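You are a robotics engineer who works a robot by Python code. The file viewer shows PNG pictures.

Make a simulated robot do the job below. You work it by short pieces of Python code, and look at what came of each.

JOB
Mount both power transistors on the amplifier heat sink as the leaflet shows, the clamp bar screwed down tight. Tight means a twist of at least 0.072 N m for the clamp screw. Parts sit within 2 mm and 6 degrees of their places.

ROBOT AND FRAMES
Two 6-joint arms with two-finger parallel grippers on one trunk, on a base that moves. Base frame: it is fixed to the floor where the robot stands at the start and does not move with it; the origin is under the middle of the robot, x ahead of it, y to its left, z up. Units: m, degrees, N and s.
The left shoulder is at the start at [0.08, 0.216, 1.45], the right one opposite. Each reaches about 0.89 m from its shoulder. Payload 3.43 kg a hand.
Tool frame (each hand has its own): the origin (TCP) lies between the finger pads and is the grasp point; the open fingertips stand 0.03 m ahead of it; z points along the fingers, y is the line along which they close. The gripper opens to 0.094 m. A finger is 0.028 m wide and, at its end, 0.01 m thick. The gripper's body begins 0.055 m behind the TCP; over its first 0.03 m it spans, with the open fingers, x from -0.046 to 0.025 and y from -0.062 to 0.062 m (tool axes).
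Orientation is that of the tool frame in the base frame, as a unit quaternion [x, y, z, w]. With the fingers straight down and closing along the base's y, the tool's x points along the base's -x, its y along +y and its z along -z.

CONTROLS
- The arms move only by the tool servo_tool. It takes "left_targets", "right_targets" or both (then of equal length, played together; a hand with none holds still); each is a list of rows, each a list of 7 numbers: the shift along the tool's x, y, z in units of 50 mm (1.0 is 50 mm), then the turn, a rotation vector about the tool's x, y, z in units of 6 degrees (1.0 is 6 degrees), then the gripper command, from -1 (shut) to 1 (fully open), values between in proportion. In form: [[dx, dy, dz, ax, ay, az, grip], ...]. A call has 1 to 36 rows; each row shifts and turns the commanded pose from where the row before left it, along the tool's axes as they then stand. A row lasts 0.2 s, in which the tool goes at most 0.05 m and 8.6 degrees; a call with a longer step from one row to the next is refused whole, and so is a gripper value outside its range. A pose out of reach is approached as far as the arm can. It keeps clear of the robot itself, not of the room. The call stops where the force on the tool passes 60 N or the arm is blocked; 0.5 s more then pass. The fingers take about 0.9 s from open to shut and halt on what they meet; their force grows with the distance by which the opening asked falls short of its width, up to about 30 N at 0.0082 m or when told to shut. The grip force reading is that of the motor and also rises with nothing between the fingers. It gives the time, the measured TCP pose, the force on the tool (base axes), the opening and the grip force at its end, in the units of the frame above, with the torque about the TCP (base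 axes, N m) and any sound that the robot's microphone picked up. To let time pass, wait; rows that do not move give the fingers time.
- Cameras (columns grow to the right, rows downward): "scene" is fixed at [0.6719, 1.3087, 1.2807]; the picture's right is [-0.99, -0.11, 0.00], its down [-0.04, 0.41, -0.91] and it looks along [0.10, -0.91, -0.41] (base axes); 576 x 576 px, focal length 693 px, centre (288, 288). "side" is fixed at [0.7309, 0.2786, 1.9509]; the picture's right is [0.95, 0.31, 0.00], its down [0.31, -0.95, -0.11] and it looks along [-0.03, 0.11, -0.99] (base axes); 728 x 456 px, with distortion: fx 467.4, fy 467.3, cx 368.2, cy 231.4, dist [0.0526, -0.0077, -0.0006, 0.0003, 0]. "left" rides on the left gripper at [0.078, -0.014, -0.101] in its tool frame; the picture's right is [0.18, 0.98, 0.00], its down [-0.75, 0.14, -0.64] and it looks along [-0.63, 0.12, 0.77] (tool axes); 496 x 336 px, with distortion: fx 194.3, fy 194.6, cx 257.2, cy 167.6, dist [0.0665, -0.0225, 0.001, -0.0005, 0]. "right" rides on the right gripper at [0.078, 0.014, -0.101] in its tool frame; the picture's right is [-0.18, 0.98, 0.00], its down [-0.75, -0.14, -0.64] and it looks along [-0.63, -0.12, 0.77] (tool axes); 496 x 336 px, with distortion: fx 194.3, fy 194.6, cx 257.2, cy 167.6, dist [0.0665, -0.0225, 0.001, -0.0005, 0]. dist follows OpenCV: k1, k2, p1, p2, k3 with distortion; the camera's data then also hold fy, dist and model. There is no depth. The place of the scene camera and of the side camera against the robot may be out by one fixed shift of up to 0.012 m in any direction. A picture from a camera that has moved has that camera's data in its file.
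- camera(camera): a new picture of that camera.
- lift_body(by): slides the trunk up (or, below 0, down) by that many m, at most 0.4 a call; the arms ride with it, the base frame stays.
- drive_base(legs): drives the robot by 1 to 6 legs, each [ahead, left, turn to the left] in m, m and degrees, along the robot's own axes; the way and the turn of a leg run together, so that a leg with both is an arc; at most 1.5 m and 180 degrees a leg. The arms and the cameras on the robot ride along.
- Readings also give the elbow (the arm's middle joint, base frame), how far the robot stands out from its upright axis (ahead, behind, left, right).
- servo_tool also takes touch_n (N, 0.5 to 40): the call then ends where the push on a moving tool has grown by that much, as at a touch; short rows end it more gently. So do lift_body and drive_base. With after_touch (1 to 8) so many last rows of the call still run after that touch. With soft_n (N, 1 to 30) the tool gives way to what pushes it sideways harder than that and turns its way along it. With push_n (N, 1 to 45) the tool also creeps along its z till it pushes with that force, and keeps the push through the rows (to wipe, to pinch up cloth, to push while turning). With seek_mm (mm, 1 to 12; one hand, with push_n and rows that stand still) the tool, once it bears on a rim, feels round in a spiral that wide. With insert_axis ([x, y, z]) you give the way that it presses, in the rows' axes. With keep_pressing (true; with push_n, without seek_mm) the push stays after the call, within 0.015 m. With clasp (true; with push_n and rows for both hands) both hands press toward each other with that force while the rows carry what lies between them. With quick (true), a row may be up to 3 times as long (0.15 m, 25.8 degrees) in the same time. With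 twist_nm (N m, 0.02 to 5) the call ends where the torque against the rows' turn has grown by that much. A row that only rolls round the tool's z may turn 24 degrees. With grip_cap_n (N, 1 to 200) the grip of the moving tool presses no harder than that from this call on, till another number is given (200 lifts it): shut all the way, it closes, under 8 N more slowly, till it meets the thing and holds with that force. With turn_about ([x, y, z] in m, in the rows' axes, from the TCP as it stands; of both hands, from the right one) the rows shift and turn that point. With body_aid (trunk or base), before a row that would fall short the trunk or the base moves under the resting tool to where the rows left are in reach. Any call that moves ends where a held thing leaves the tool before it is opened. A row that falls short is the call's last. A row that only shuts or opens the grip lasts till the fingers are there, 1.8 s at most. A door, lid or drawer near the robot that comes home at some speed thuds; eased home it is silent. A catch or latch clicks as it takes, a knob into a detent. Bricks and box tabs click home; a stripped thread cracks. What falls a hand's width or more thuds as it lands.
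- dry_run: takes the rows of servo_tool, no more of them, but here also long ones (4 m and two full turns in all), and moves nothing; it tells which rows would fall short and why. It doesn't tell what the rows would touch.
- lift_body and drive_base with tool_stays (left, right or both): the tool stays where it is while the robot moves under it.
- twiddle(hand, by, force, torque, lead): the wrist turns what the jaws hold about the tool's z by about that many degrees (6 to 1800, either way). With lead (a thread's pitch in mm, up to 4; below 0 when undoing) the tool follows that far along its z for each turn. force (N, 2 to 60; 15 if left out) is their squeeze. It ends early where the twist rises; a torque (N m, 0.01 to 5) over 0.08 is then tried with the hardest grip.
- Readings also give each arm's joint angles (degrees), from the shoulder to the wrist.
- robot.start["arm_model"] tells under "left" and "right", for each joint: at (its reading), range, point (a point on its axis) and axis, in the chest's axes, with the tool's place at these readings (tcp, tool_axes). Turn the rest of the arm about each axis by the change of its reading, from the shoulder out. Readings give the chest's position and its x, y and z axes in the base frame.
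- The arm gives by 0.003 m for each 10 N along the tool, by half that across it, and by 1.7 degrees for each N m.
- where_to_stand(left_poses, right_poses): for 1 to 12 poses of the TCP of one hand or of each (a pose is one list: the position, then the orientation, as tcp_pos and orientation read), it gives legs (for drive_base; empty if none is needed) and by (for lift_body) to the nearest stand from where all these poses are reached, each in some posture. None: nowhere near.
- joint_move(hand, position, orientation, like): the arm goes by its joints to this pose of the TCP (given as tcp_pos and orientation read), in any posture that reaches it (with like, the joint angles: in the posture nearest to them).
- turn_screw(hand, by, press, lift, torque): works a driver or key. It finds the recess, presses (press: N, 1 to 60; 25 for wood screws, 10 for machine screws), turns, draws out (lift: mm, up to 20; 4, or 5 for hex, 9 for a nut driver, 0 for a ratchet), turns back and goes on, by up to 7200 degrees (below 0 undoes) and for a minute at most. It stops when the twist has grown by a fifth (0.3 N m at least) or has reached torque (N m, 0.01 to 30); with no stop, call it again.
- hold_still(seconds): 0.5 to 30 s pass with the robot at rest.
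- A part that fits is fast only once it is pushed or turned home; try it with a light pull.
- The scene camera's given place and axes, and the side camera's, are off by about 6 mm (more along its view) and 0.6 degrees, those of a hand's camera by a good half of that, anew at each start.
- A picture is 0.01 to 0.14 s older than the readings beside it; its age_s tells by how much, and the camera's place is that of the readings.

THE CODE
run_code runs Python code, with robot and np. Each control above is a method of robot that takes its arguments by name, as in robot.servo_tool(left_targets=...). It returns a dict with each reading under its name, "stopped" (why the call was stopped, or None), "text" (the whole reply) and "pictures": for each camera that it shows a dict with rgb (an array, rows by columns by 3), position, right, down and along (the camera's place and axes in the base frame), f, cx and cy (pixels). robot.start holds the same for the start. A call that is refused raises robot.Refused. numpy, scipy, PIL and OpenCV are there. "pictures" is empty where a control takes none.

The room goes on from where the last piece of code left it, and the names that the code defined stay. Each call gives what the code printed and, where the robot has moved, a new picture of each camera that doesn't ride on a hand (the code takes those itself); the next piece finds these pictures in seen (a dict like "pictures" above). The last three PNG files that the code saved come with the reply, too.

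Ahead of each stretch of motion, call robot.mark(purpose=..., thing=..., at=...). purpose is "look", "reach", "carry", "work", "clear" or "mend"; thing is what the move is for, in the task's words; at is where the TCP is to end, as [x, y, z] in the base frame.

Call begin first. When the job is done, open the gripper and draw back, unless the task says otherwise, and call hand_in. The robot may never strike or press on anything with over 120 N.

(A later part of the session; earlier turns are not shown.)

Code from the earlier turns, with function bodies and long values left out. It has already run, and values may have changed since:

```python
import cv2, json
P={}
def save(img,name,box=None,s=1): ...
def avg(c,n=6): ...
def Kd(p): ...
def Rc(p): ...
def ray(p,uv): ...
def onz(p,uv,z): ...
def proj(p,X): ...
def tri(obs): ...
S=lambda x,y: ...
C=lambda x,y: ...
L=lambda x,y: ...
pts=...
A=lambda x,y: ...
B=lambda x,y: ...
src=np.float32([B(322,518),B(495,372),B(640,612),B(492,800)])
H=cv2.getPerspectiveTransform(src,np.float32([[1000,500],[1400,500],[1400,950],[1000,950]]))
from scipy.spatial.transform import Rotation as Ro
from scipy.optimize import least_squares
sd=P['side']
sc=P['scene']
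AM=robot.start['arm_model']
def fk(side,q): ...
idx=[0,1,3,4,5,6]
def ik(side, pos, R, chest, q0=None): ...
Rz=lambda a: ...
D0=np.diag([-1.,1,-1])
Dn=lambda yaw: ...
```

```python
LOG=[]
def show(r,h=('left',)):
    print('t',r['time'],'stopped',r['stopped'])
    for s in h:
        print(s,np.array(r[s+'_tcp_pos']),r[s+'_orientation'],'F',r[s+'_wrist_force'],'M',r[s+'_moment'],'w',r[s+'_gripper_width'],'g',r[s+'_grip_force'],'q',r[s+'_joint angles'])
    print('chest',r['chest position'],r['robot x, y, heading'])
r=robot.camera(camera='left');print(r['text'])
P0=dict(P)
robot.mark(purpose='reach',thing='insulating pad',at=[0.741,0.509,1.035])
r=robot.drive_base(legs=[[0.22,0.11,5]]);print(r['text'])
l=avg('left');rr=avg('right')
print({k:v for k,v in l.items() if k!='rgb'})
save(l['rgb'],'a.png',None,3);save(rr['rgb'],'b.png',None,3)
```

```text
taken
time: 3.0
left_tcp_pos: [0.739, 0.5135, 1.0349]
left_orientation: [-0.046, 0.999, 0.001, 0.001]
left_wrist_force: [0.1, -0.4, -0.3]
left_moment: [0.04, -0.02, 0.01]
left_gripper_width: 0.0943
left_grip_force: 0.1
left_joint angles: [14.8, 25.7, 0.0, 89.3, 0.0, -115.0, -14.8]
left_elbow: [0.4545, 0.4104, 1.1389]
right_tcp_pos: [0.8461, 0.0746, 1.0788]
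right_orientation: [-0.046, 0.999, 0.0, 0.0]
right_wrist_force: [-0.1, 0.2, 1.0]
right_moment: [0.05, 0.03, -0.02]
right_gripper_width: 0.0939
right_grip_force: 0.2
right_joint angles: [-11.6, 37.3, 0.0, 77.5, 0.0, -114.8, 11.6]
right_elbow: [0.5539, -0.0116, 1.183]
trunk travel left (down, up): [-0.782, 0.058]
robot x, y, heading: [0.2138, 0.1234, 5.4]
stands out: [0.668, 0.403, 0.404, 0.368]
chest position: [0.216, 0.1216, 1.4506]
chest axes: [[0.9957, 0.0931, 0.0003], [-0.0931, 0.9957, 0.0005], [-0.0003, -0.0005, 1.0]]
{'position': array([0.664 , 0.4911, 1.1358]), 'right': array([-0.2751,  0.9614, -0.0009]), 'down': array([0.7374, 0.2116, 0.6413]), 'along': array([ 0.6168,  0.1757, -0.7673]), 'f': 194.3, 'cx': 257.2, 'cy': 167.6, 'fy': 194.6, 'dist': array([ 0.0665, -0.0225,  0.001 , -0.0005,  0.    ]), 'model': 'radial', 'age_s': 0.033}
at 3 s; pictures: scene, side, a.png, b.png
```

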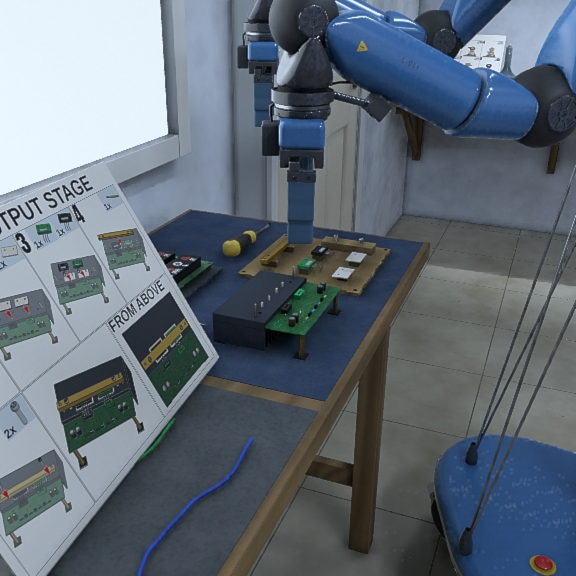

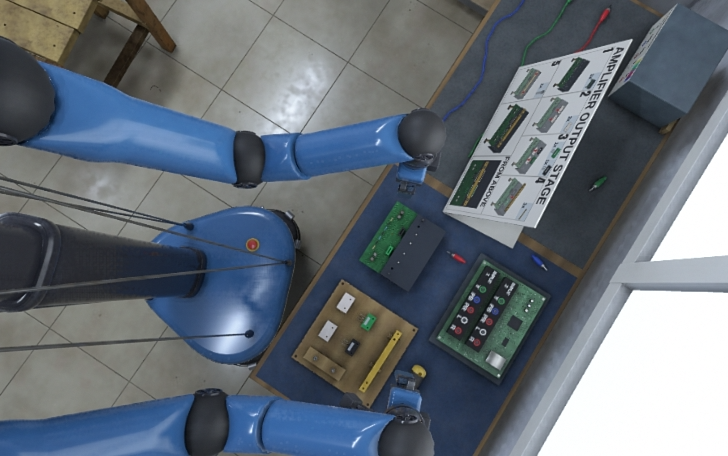

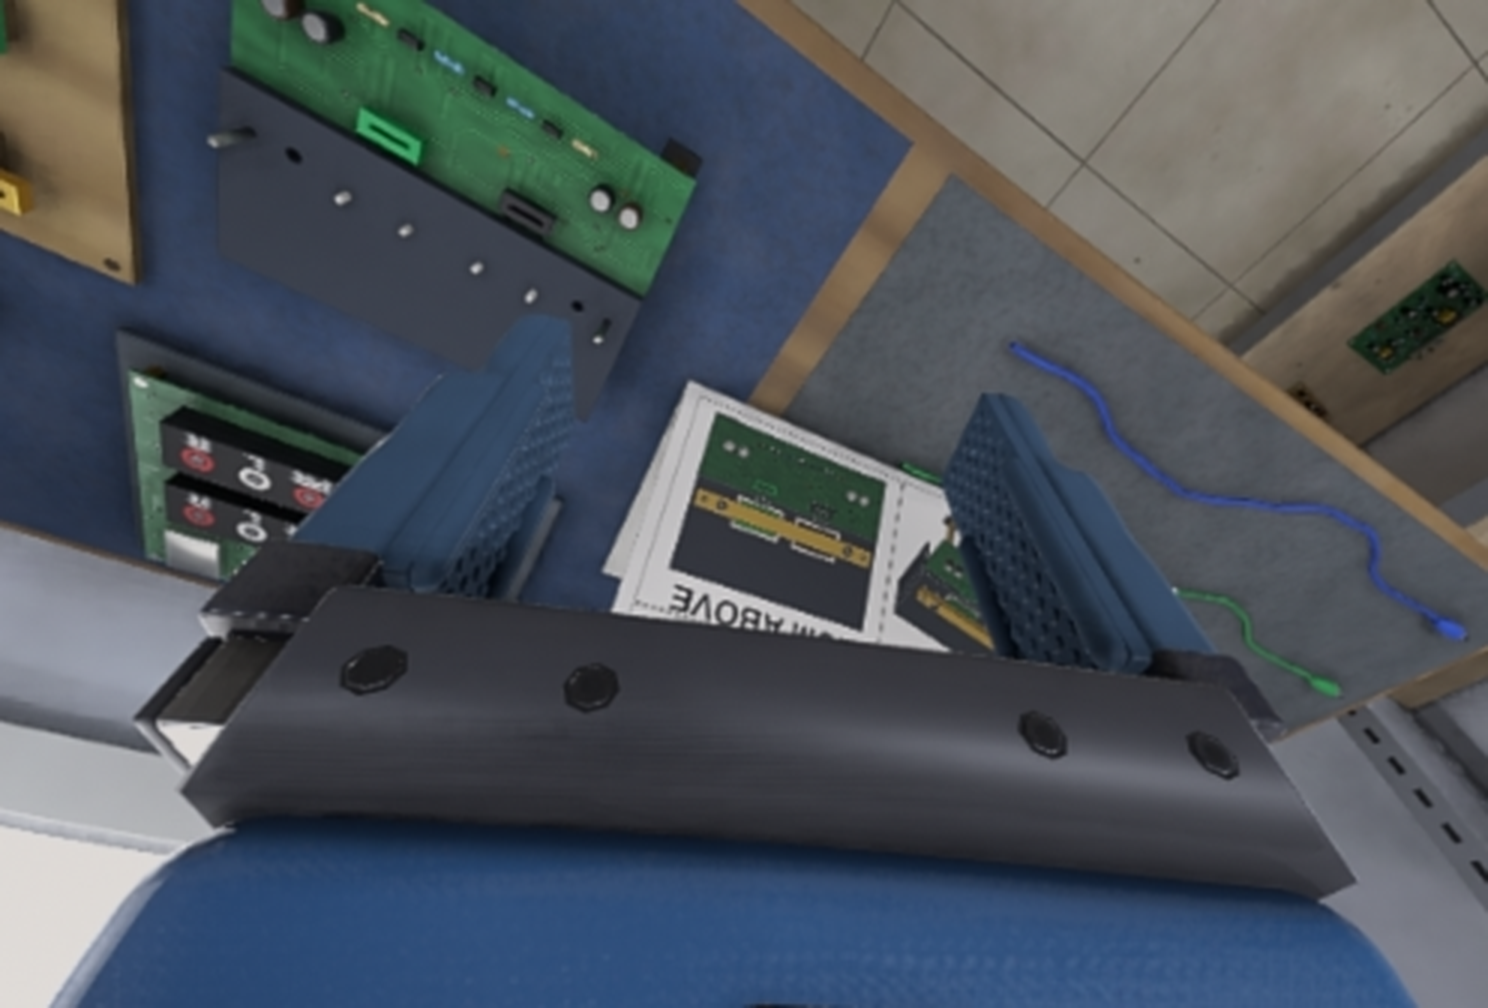

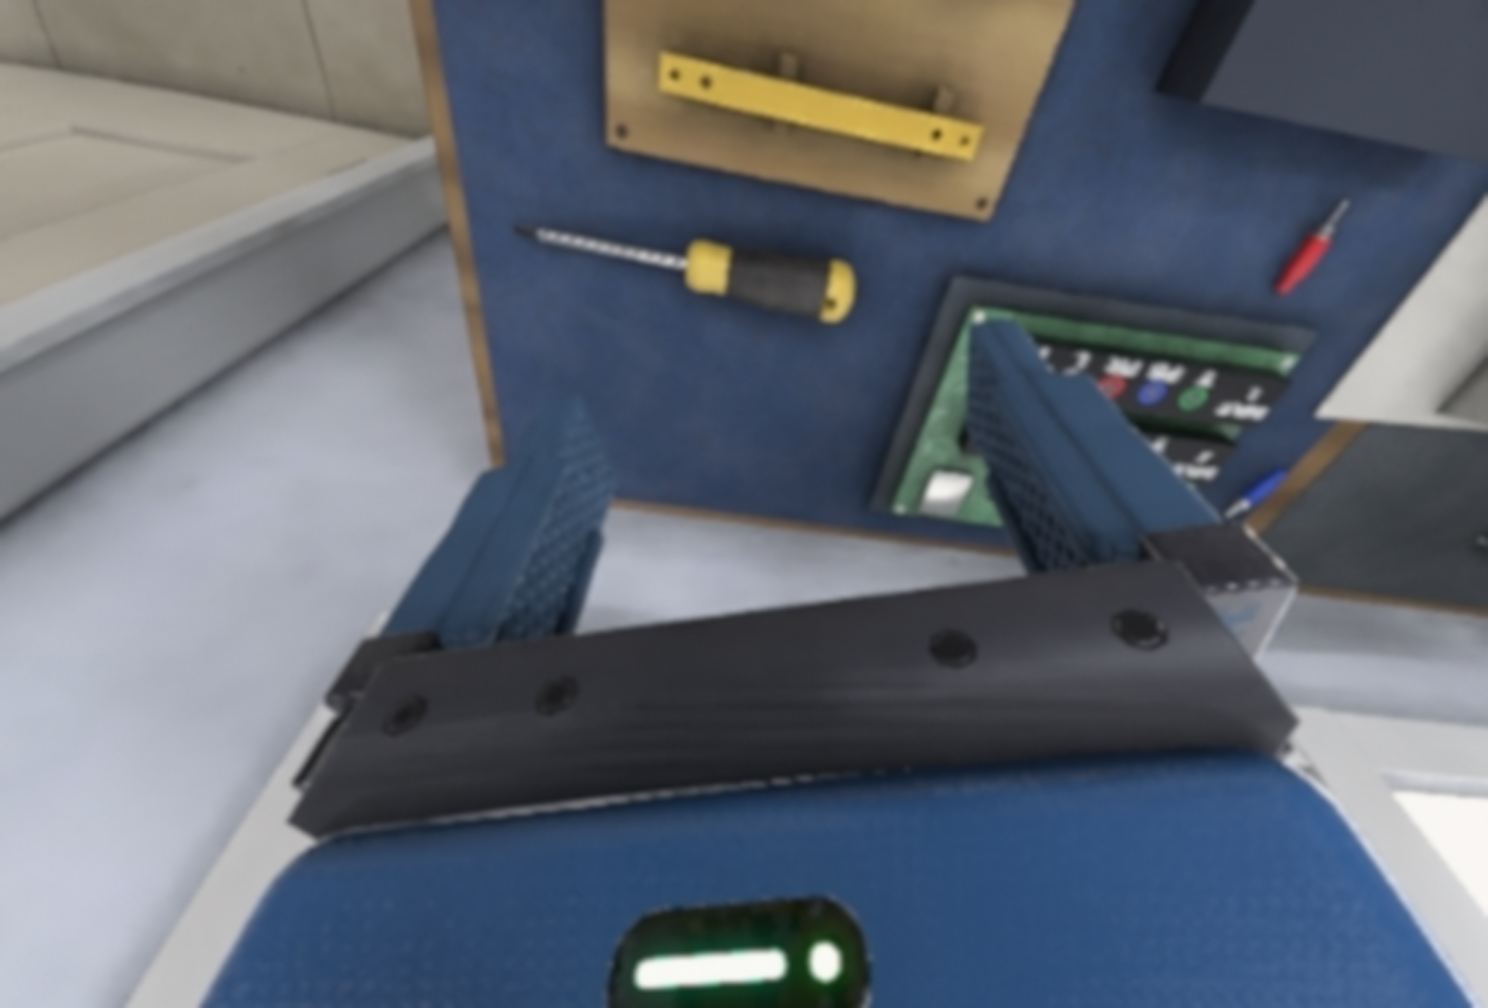

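```python
from scipy.spatial.transform import Slerp
from scipy.interpolate import PchipInterpolator
def T4(R,p):
    T=np.eye(4);T[:3,:3]=R;T[:3,3]=p;return T
def orth(R):
    u,_,v=np.linalg.svd(R);return u@v
def camT(p): return T4(orth(Rc(p).T),p['position'])
NOM={'left':T4(orth(D0@Rc(P0['left']).T),[0.0775,-0.0145,-0.1007]),'right':T4(orth(D0@Rc(P0['right']).T),[0.0785,0.0142,-0.1005])}
def tcp_cam(h,p=None):
    if p is None: p=robot.camera(camera=h)['pictures'][h]
    return camT(p)@np.linalg.inv(NOM[h])
def yawof(R): return np.degrees(np.arctan2(-R[0,1],R[1,1]))
def gw(w): return float(np.clip(w/0.094*2-1,-1,1))
CMD={h:tcp_cam(h) for h in('left','right')}; GR={'left':1.,'right':1.}
def path(T0,way,g0,g1=None,v=0.035,w=7.0,n=None,gspan=(0,1),nmin=3):
    Ps=[T0[:3,3]]+[np.array(p,float) for p,R in way]; Rs=[T0[:3,:3]]+[R for p,R in way]
    d=[max(np.linalg.norm(Ps[i+1]-Ps[i])/v,np.degrees(Ro.from_matrix(Rs[i].T@Rs[i+1]).magnitude())/w,1e-3) for i in range(len(way))]
    s=np.r_[0,np.cumsum(d)]
    fp=PchipInterpolator(s,np.array(Ps)) ; fr=Slerp(s,Ro.from_matrix(np.array(Rs)))
    N=n or max(nmin,int(np.ceil(s[-1]))+2)
    while True:
        sp=np.minimum(np.minimum(np.arange(1,N+1),np.arange(N,0,-1))/2.5,1);t=np.cumsum(sp)/sp.sum()
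        Ts=[T4(fr(min(x*s[-1],s[-1])).as_matrix(),fp(x*s[-1])) for x in t]
        rows=[];Tp=T0;ok=True
        for i,T in enumerate(Ts):
            dd=Tp[:3,:3].T@(T[:3,3]-Tp[:3,3]);a=np.degrees(Ro.from_matrix(Tp[:3,:3].T@T[:3,:3]).as_rotvec())
            if np.linalg.norm(dd)>0.049 or np.linalg.norm(a)>8.5: ok=False
            f=np.clip(((i+1)/N-gspan[0])/(gspan[1]-gspan[0]),0,1)
            g=g0 if g1 is None else g0+(g1-g0)*f
            rows.append([*(dd/0.05),*(a/6),g]);Tp=T
        if ok: break
        N+=1
    return [[float(x) for x in r] for r in rows],Ts[-1]
def move(left=None,right=None,gl=None,gr=None,v=0.035,w=7.0,gspan=(0,1),n=None,hold=0,dry=False,nmin=3,**kw):
    W={h:(x,g) for h,x,g in(('left',left,gl),('right',right,gr)) if x is not None}
    N=n or max(len(path(CMD[h],x,GR[h],g,v,w,nmin=nmin)[0]) for h,(x,g) in W.items())
    out={h:path(CMD[h],x,GR[h],g,v,w,N,gspan) for h,(x,g) in W.items()}
    args={h+'_targets':o[0]+[[0,0,0,0,0,0,o[0][-1][6]]]*hold for h,o in out.items()}
    if dry: return robot.dry_run(**args)
    r=robot.servo_tool(**args,**kw)
    for h,o in out.items():
        CMD[h]=o[1];GR[h]=o[0][-1][6]
    rep(r,list(W));return r
def rep(r,hs=('left',)):
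    show(r,hs)
    for h in hs:
        T=tcp_cam(h);print('  bycam',T[:3,3],'yaw %.2f'%yawof(T[:3,:3]),'z',T[:3,2],'cam-cmd mm',np.round((T[:3,3]-CMD[h][:3,3])*1000,2),'deg',np.round(np.degrees(Ro.from_matrix(T[:3,:3]@CMD[h][:3,:3].T).as_rotvec()),2))
        LOG.append((h,r,T,CMD[h].copy()))
    for ln in r['text'].split('\n'):
        if not any(ln.startswith(k) for k in('time','left_','right_','trunk travel','robot x','stands out','chest ')): print('  >',ln)
V={'l0':P0['left'],'r0':P0['right'],'l1':l,'r1':rr}
robot.mark(purpose='reach',thing='insulating pad',at=[0.725,0.39,0.95])
r=move(left=[((0.725,0.39,0.95),Dn(-45))],right=[((0.80,-0.17,1.03),Dn(60))],gl=gw(0.07))
V['l2']=avg('left');V['r2']=avg('right')
save(V['l2']['rgb'],'a.png',None,3);save(V['r2']['rgb'],'b.png',None,3)
```

```text
t 4.8 stopped None
left [0.7354 0.4821 1.0142] [0.066, 0.998, 0.0, -0.001] F [0.5, -0.1, -0.3] M [0.01, -0.01, -0.02] w 0.0869 g 0.1 q [11.2, 22.5, 0.0, 90.5, -0.1, -113.1, -24.2]
right [0.841  0.0402 1.0692] [-0.114, 0.994, 0.0, 0.002] F [0.1, 0.2, 0.2] M [0.01, 0.0, -0.01] w 0.0939 g 0.0 q [-8.1, 34.4, 0.0, 81.1, 0.0, -115.1, 0.4]
chest [0.2159, 0.1216, 1.4503] [0.2138, 0.1235, 5.4]
  bycam [0.7355 0.4812 1.0146] yaw -7.60 z [-0.0015  0.0003 -1.    ] cam-cmd mm [10.49 91.15 64.59] deg [ 0.04  0.08 37.4 ]
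  bycam [0.8406 0.0416 1.0694] yaw 13.14 z [ 0.006   0.0012 -1.    ] cam-cmd mm [ 40.57 211.64  39.38] deg [  0.2   -0.3  -46.86]
  > right hand out of reach, approached as far as the arm can: row 3 (row 3: joint 5 at its end (1 is at the shoulder); short by 0.03 m and 7.0 degrees)
  > left joints allow a turn about the tool's z of: [140.0, -190.0]
  > right joints allow a turn about the tool's z of: [170.0, -170.0]
at 5 s; pictures: scene, side, a.png, b.png
```

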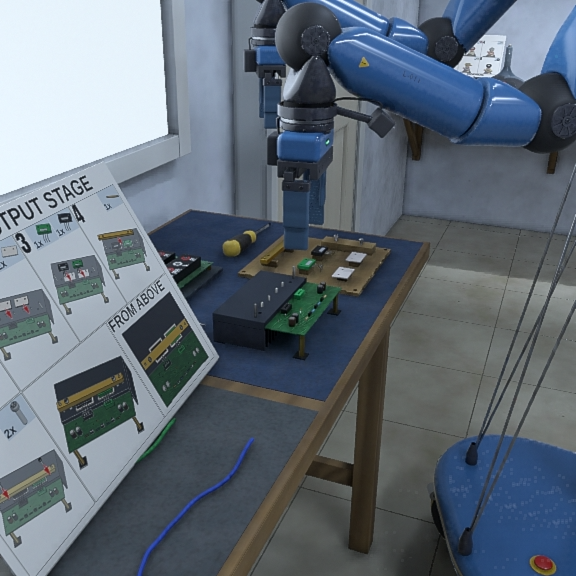

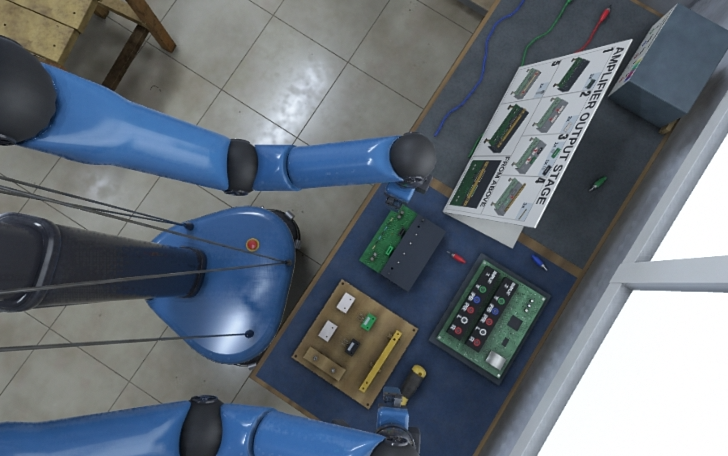

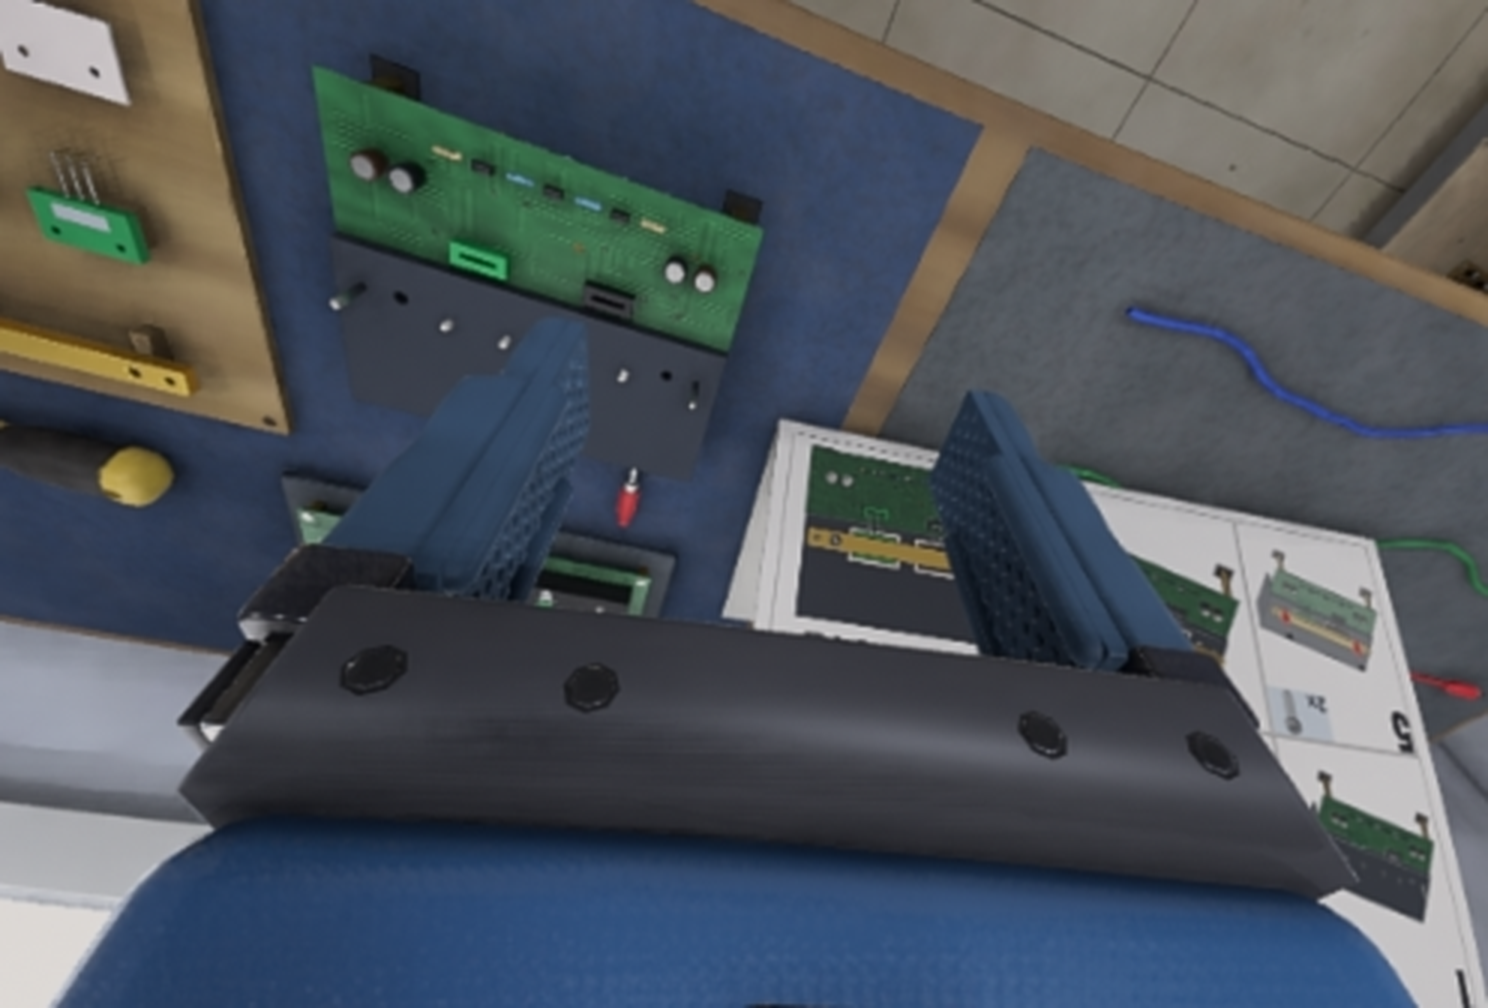

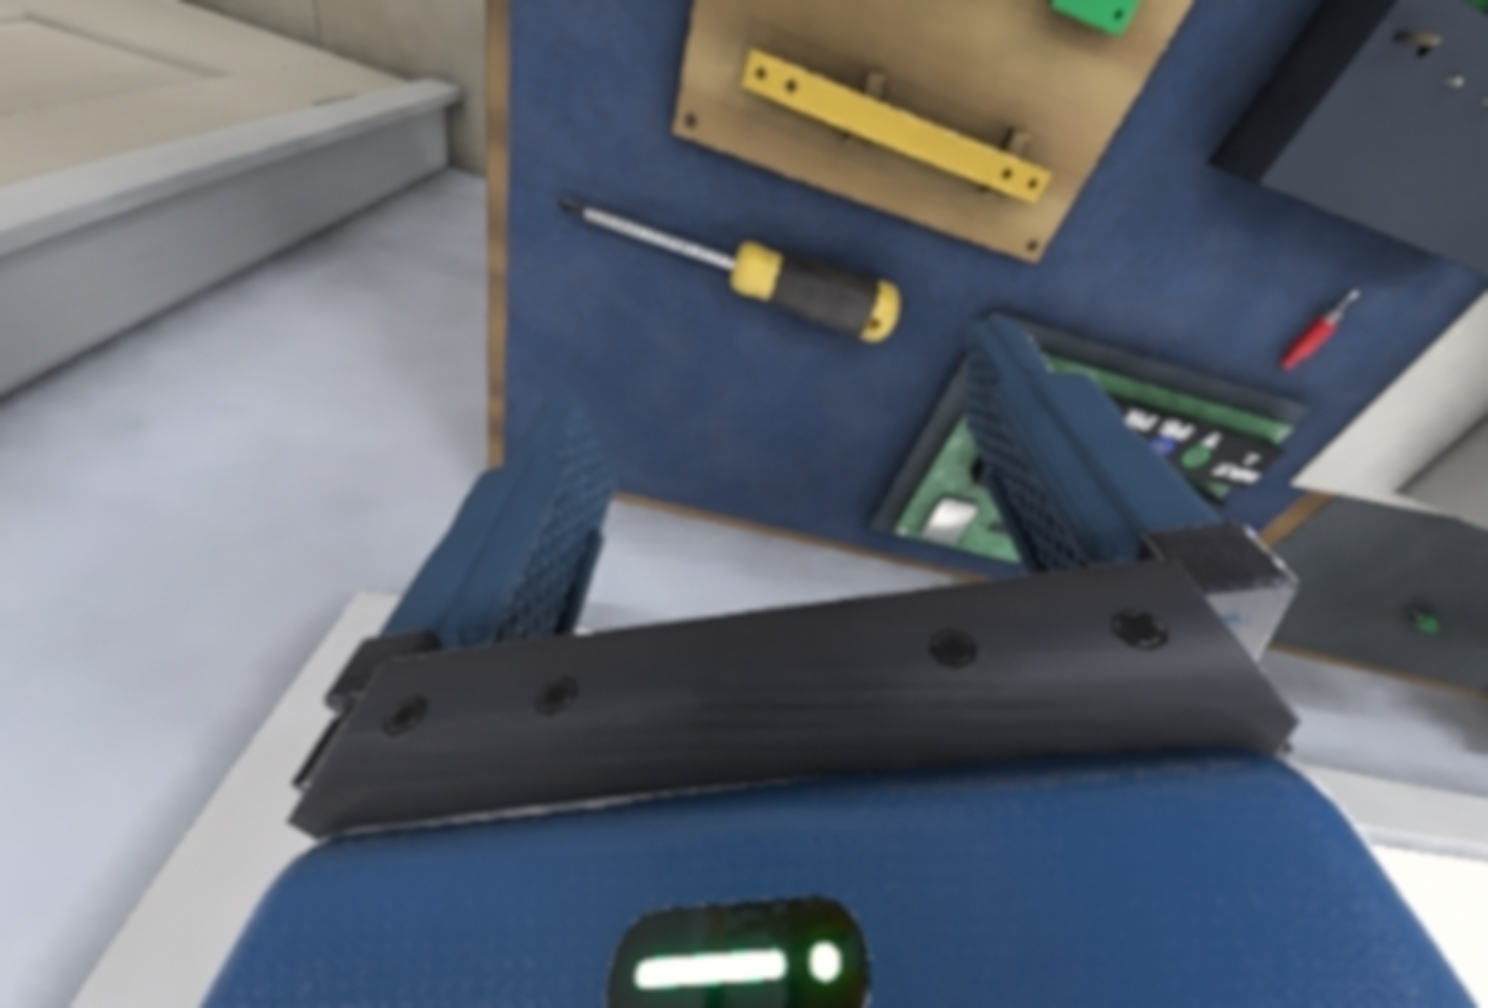

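```python
def sync(*hs):
    for h in hs: CMD[h]=tcp_cam(h)
sync('left','right');GR['left']=gw(0.087)
d=move(left=[((0.725,0.39,0.95),Dn(-45))],right=[((0.835,-0.01,1.03),Dn(25)),((0.80,-0.15,0.98),Dn(60))],gl=gw(0.07),dry=True)
print(d)
```

```text
{'stopped': None, 'text': 'every row is in reach', 'every row is in reach': '', 'pictures': {}}
at 5 s; pictures: scene, side
```

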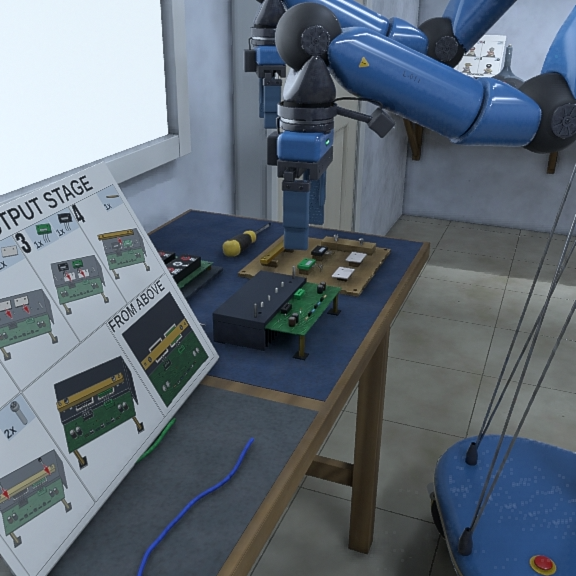

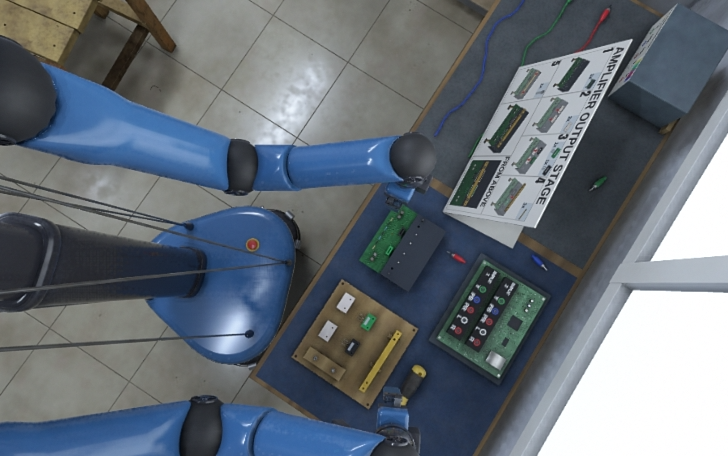

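```python
def go(**kw):
    k2={k:v for k,v in kw.items() if k in('left','right','gl','gr','v','w','gspan','n','hold','nmin')}
    d=move(dry=True,**k2)
    if 'every row is in reach' not in d['text']: raise RuntimeError(d['text'])
    return move(**kw)
r=go(left=[((0.725,0.39,0.95),Dn(-45))],right=[((0.835,-0.01,1.03),Dn(25)),((0.80,-0.15,0.98),Dn(60))],gl=gw(0.07))
V['l3']=avg('left');V['r3']=avg('right')
save(V['l3']['rgb'],'a.png',None,3);save(V['r3']['rgb'],'b.png',None,3)
```

```text
t 7.2 stopped None
left [0.725  0.3894 0.9487] [0.384, 0.923, 0.0, 0.001] F [0.6, 0.8, 0.6] M [0.01, -0.03, -0.01] w 0.07 g 0.1 q [0.5, 15.7, 0.0, 88.6, 0.0, -104.3, -51.1]
right [ 0.7974 -0.1529  0.9823] [-0.499, 0.866, 0.001, -0.001] F [-0.2, 0.1, 0.5] M [0.0, -0.02, -0.02] w 0.0939 g 0.0 q [13.4, 22.3, 0.0, 84.8, 0.1, -107.3, -68.0]
chest [0.2159, 0.1213, 1.4503] [0.2138, 0.1235, 5.4]
  bycam [0.7242 0.3886 0.9489] yaw -45.34 z [ 0.0007  0.0001 -1.    ] cam-cmd mm [-0.84 -1.42 -1.06] deg [ 0.01 -0.04 -0.34]
  bycam [ 0.7971 -0.1521  0.9815] yaw 60.24 z [-0.0025 -0.0002 -1.    ] cam-cmd mm [-2.86 -2.12  1.46] deg [-0.01  0.14  0.24]
  > left joints allow a turn about the tool's z of: [120.0, -220.0]
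  > right joints allow a turn about the tool's z of: [240.0, -100.0]
at 7 s; pictures: scene, side, a.png, b.png
```

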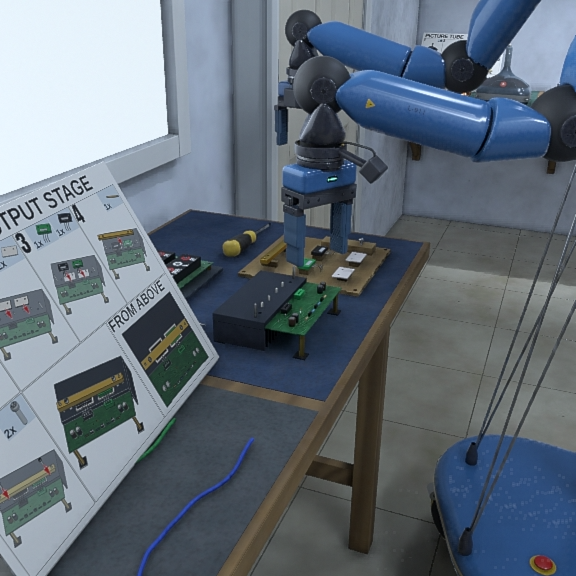

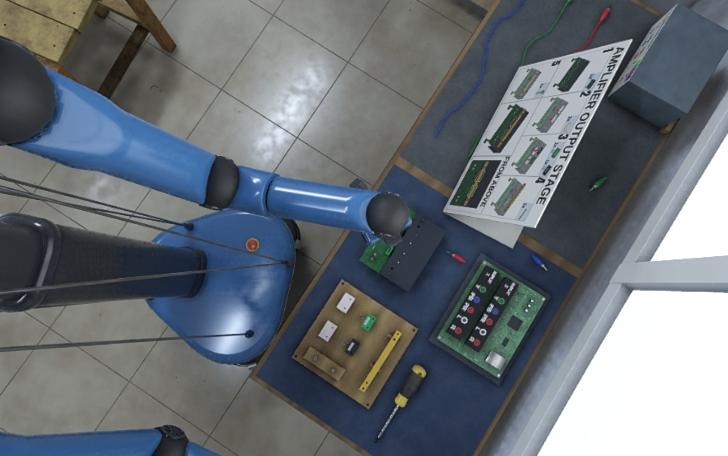

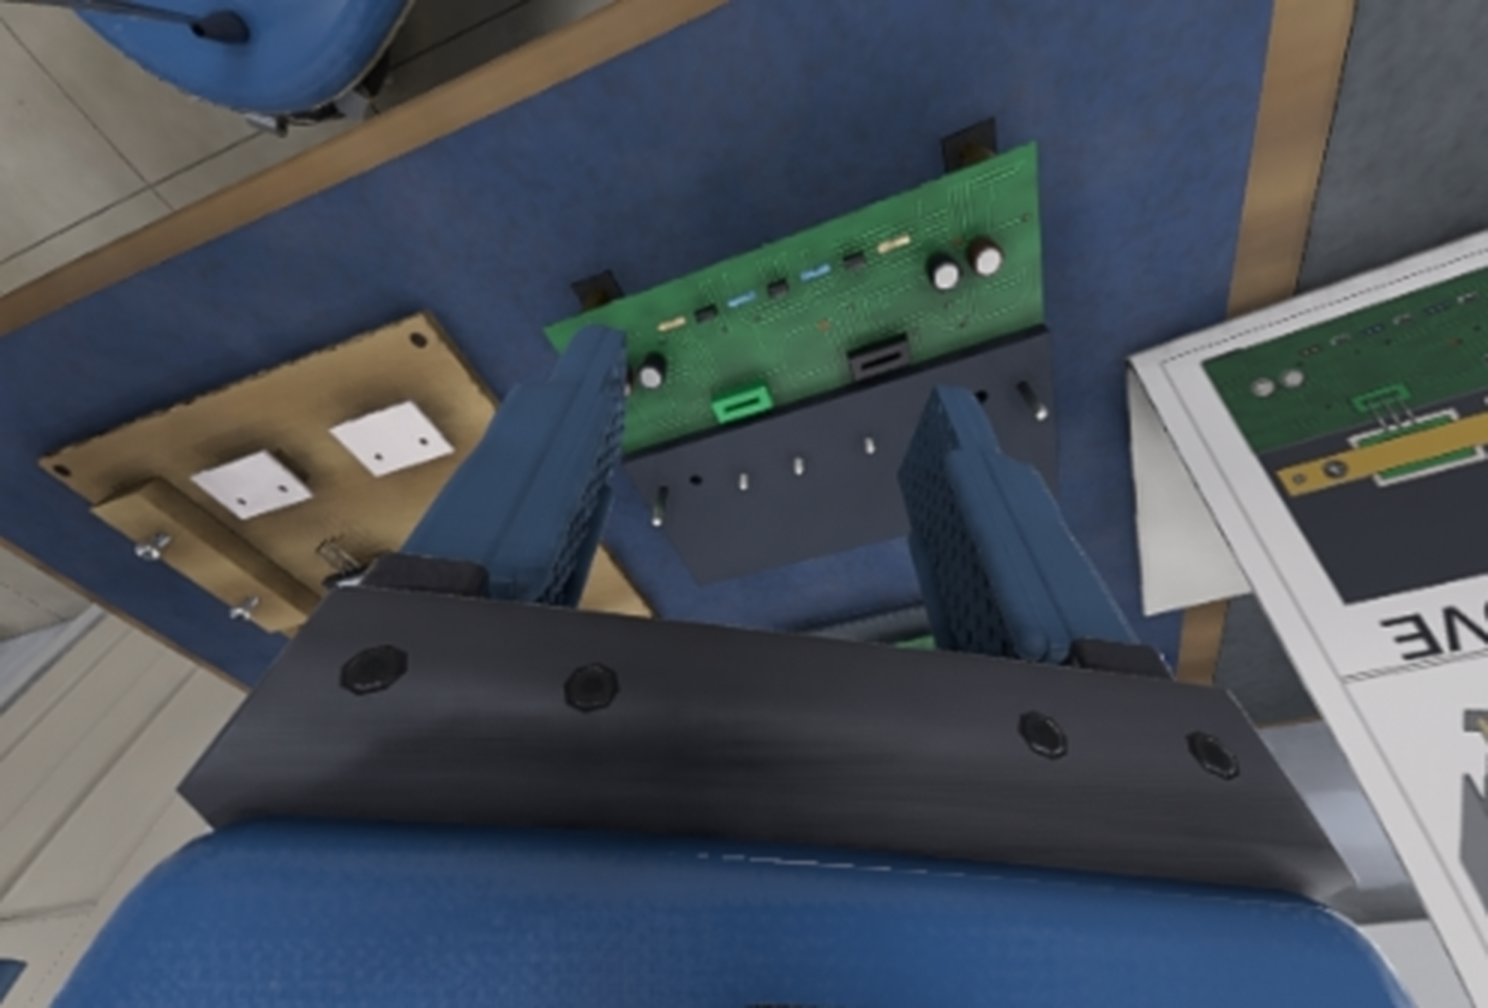

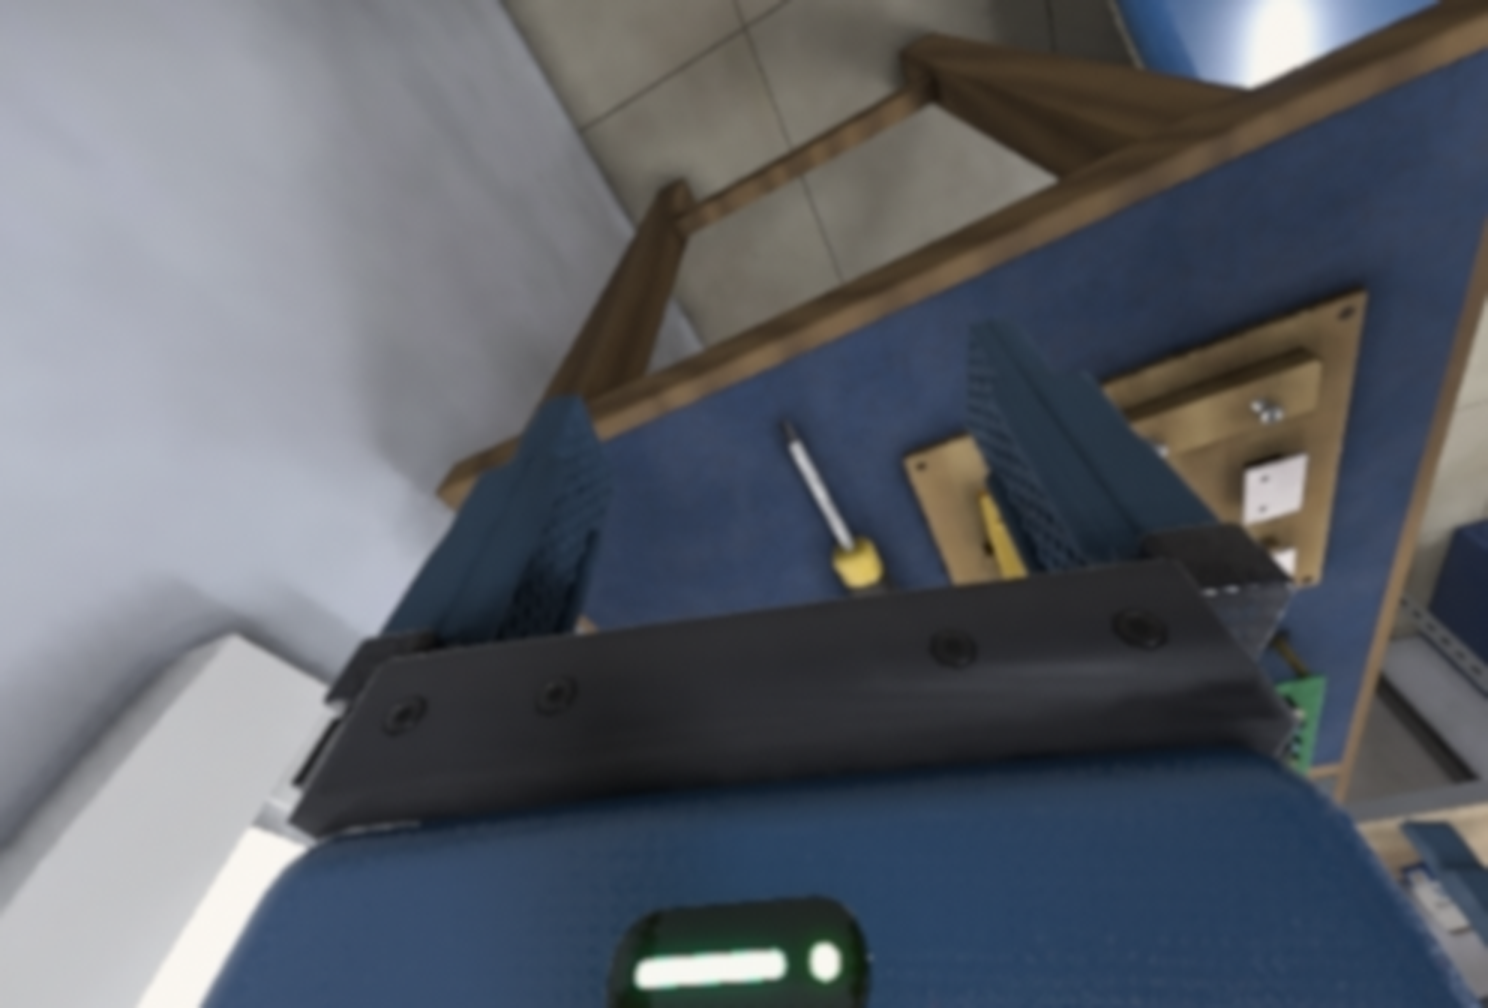

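```python
sync('left','right')
robot.mark(purpose='reach',thing='insulating pad',at=[0.694,0.222,0.888])
r=go(left=[((0.705,0.28,0.925),Dn(-85)),((0.694,0.222,0.888),Dn(-105))],gl=gw(0.048))
V['l4']=avg('left')
save(V['l4']['rgb'],'a.png',None,3)
V['sc4']=avg('scene');save(V['sc4']['rgb'],'b.png',(250,170,420,340),6)
```

```text
t 10.2 stopped None
left [0.6934 0.2231 0.8878] [0.794, 0.608, 0.0, 0.0] F [-0.2, 0.0, 0.0] M [-0.03, -0.01, -0.02] w 0.053 g 0.1 q [-21.5, 12.7, 0.0, 81.8, -0.1, -94.6, -88.9]
chest [0.2157, 0.1212, 1.4503] [0.2138, 0.1235, 5.4]
  bycam [0.6941 0.2229 0.8875] yaw -105.07 z [-0.002   0.0001 -1.    ] cam-cmd mm [ 0.15  0.9  -0.49] deg [ 0.    0.11 -0.07]
  > left joints allow a turn about the tool's z of: [80.0, -260.0]
at 10 s; pictures: scene, side, a.png, b.png
```

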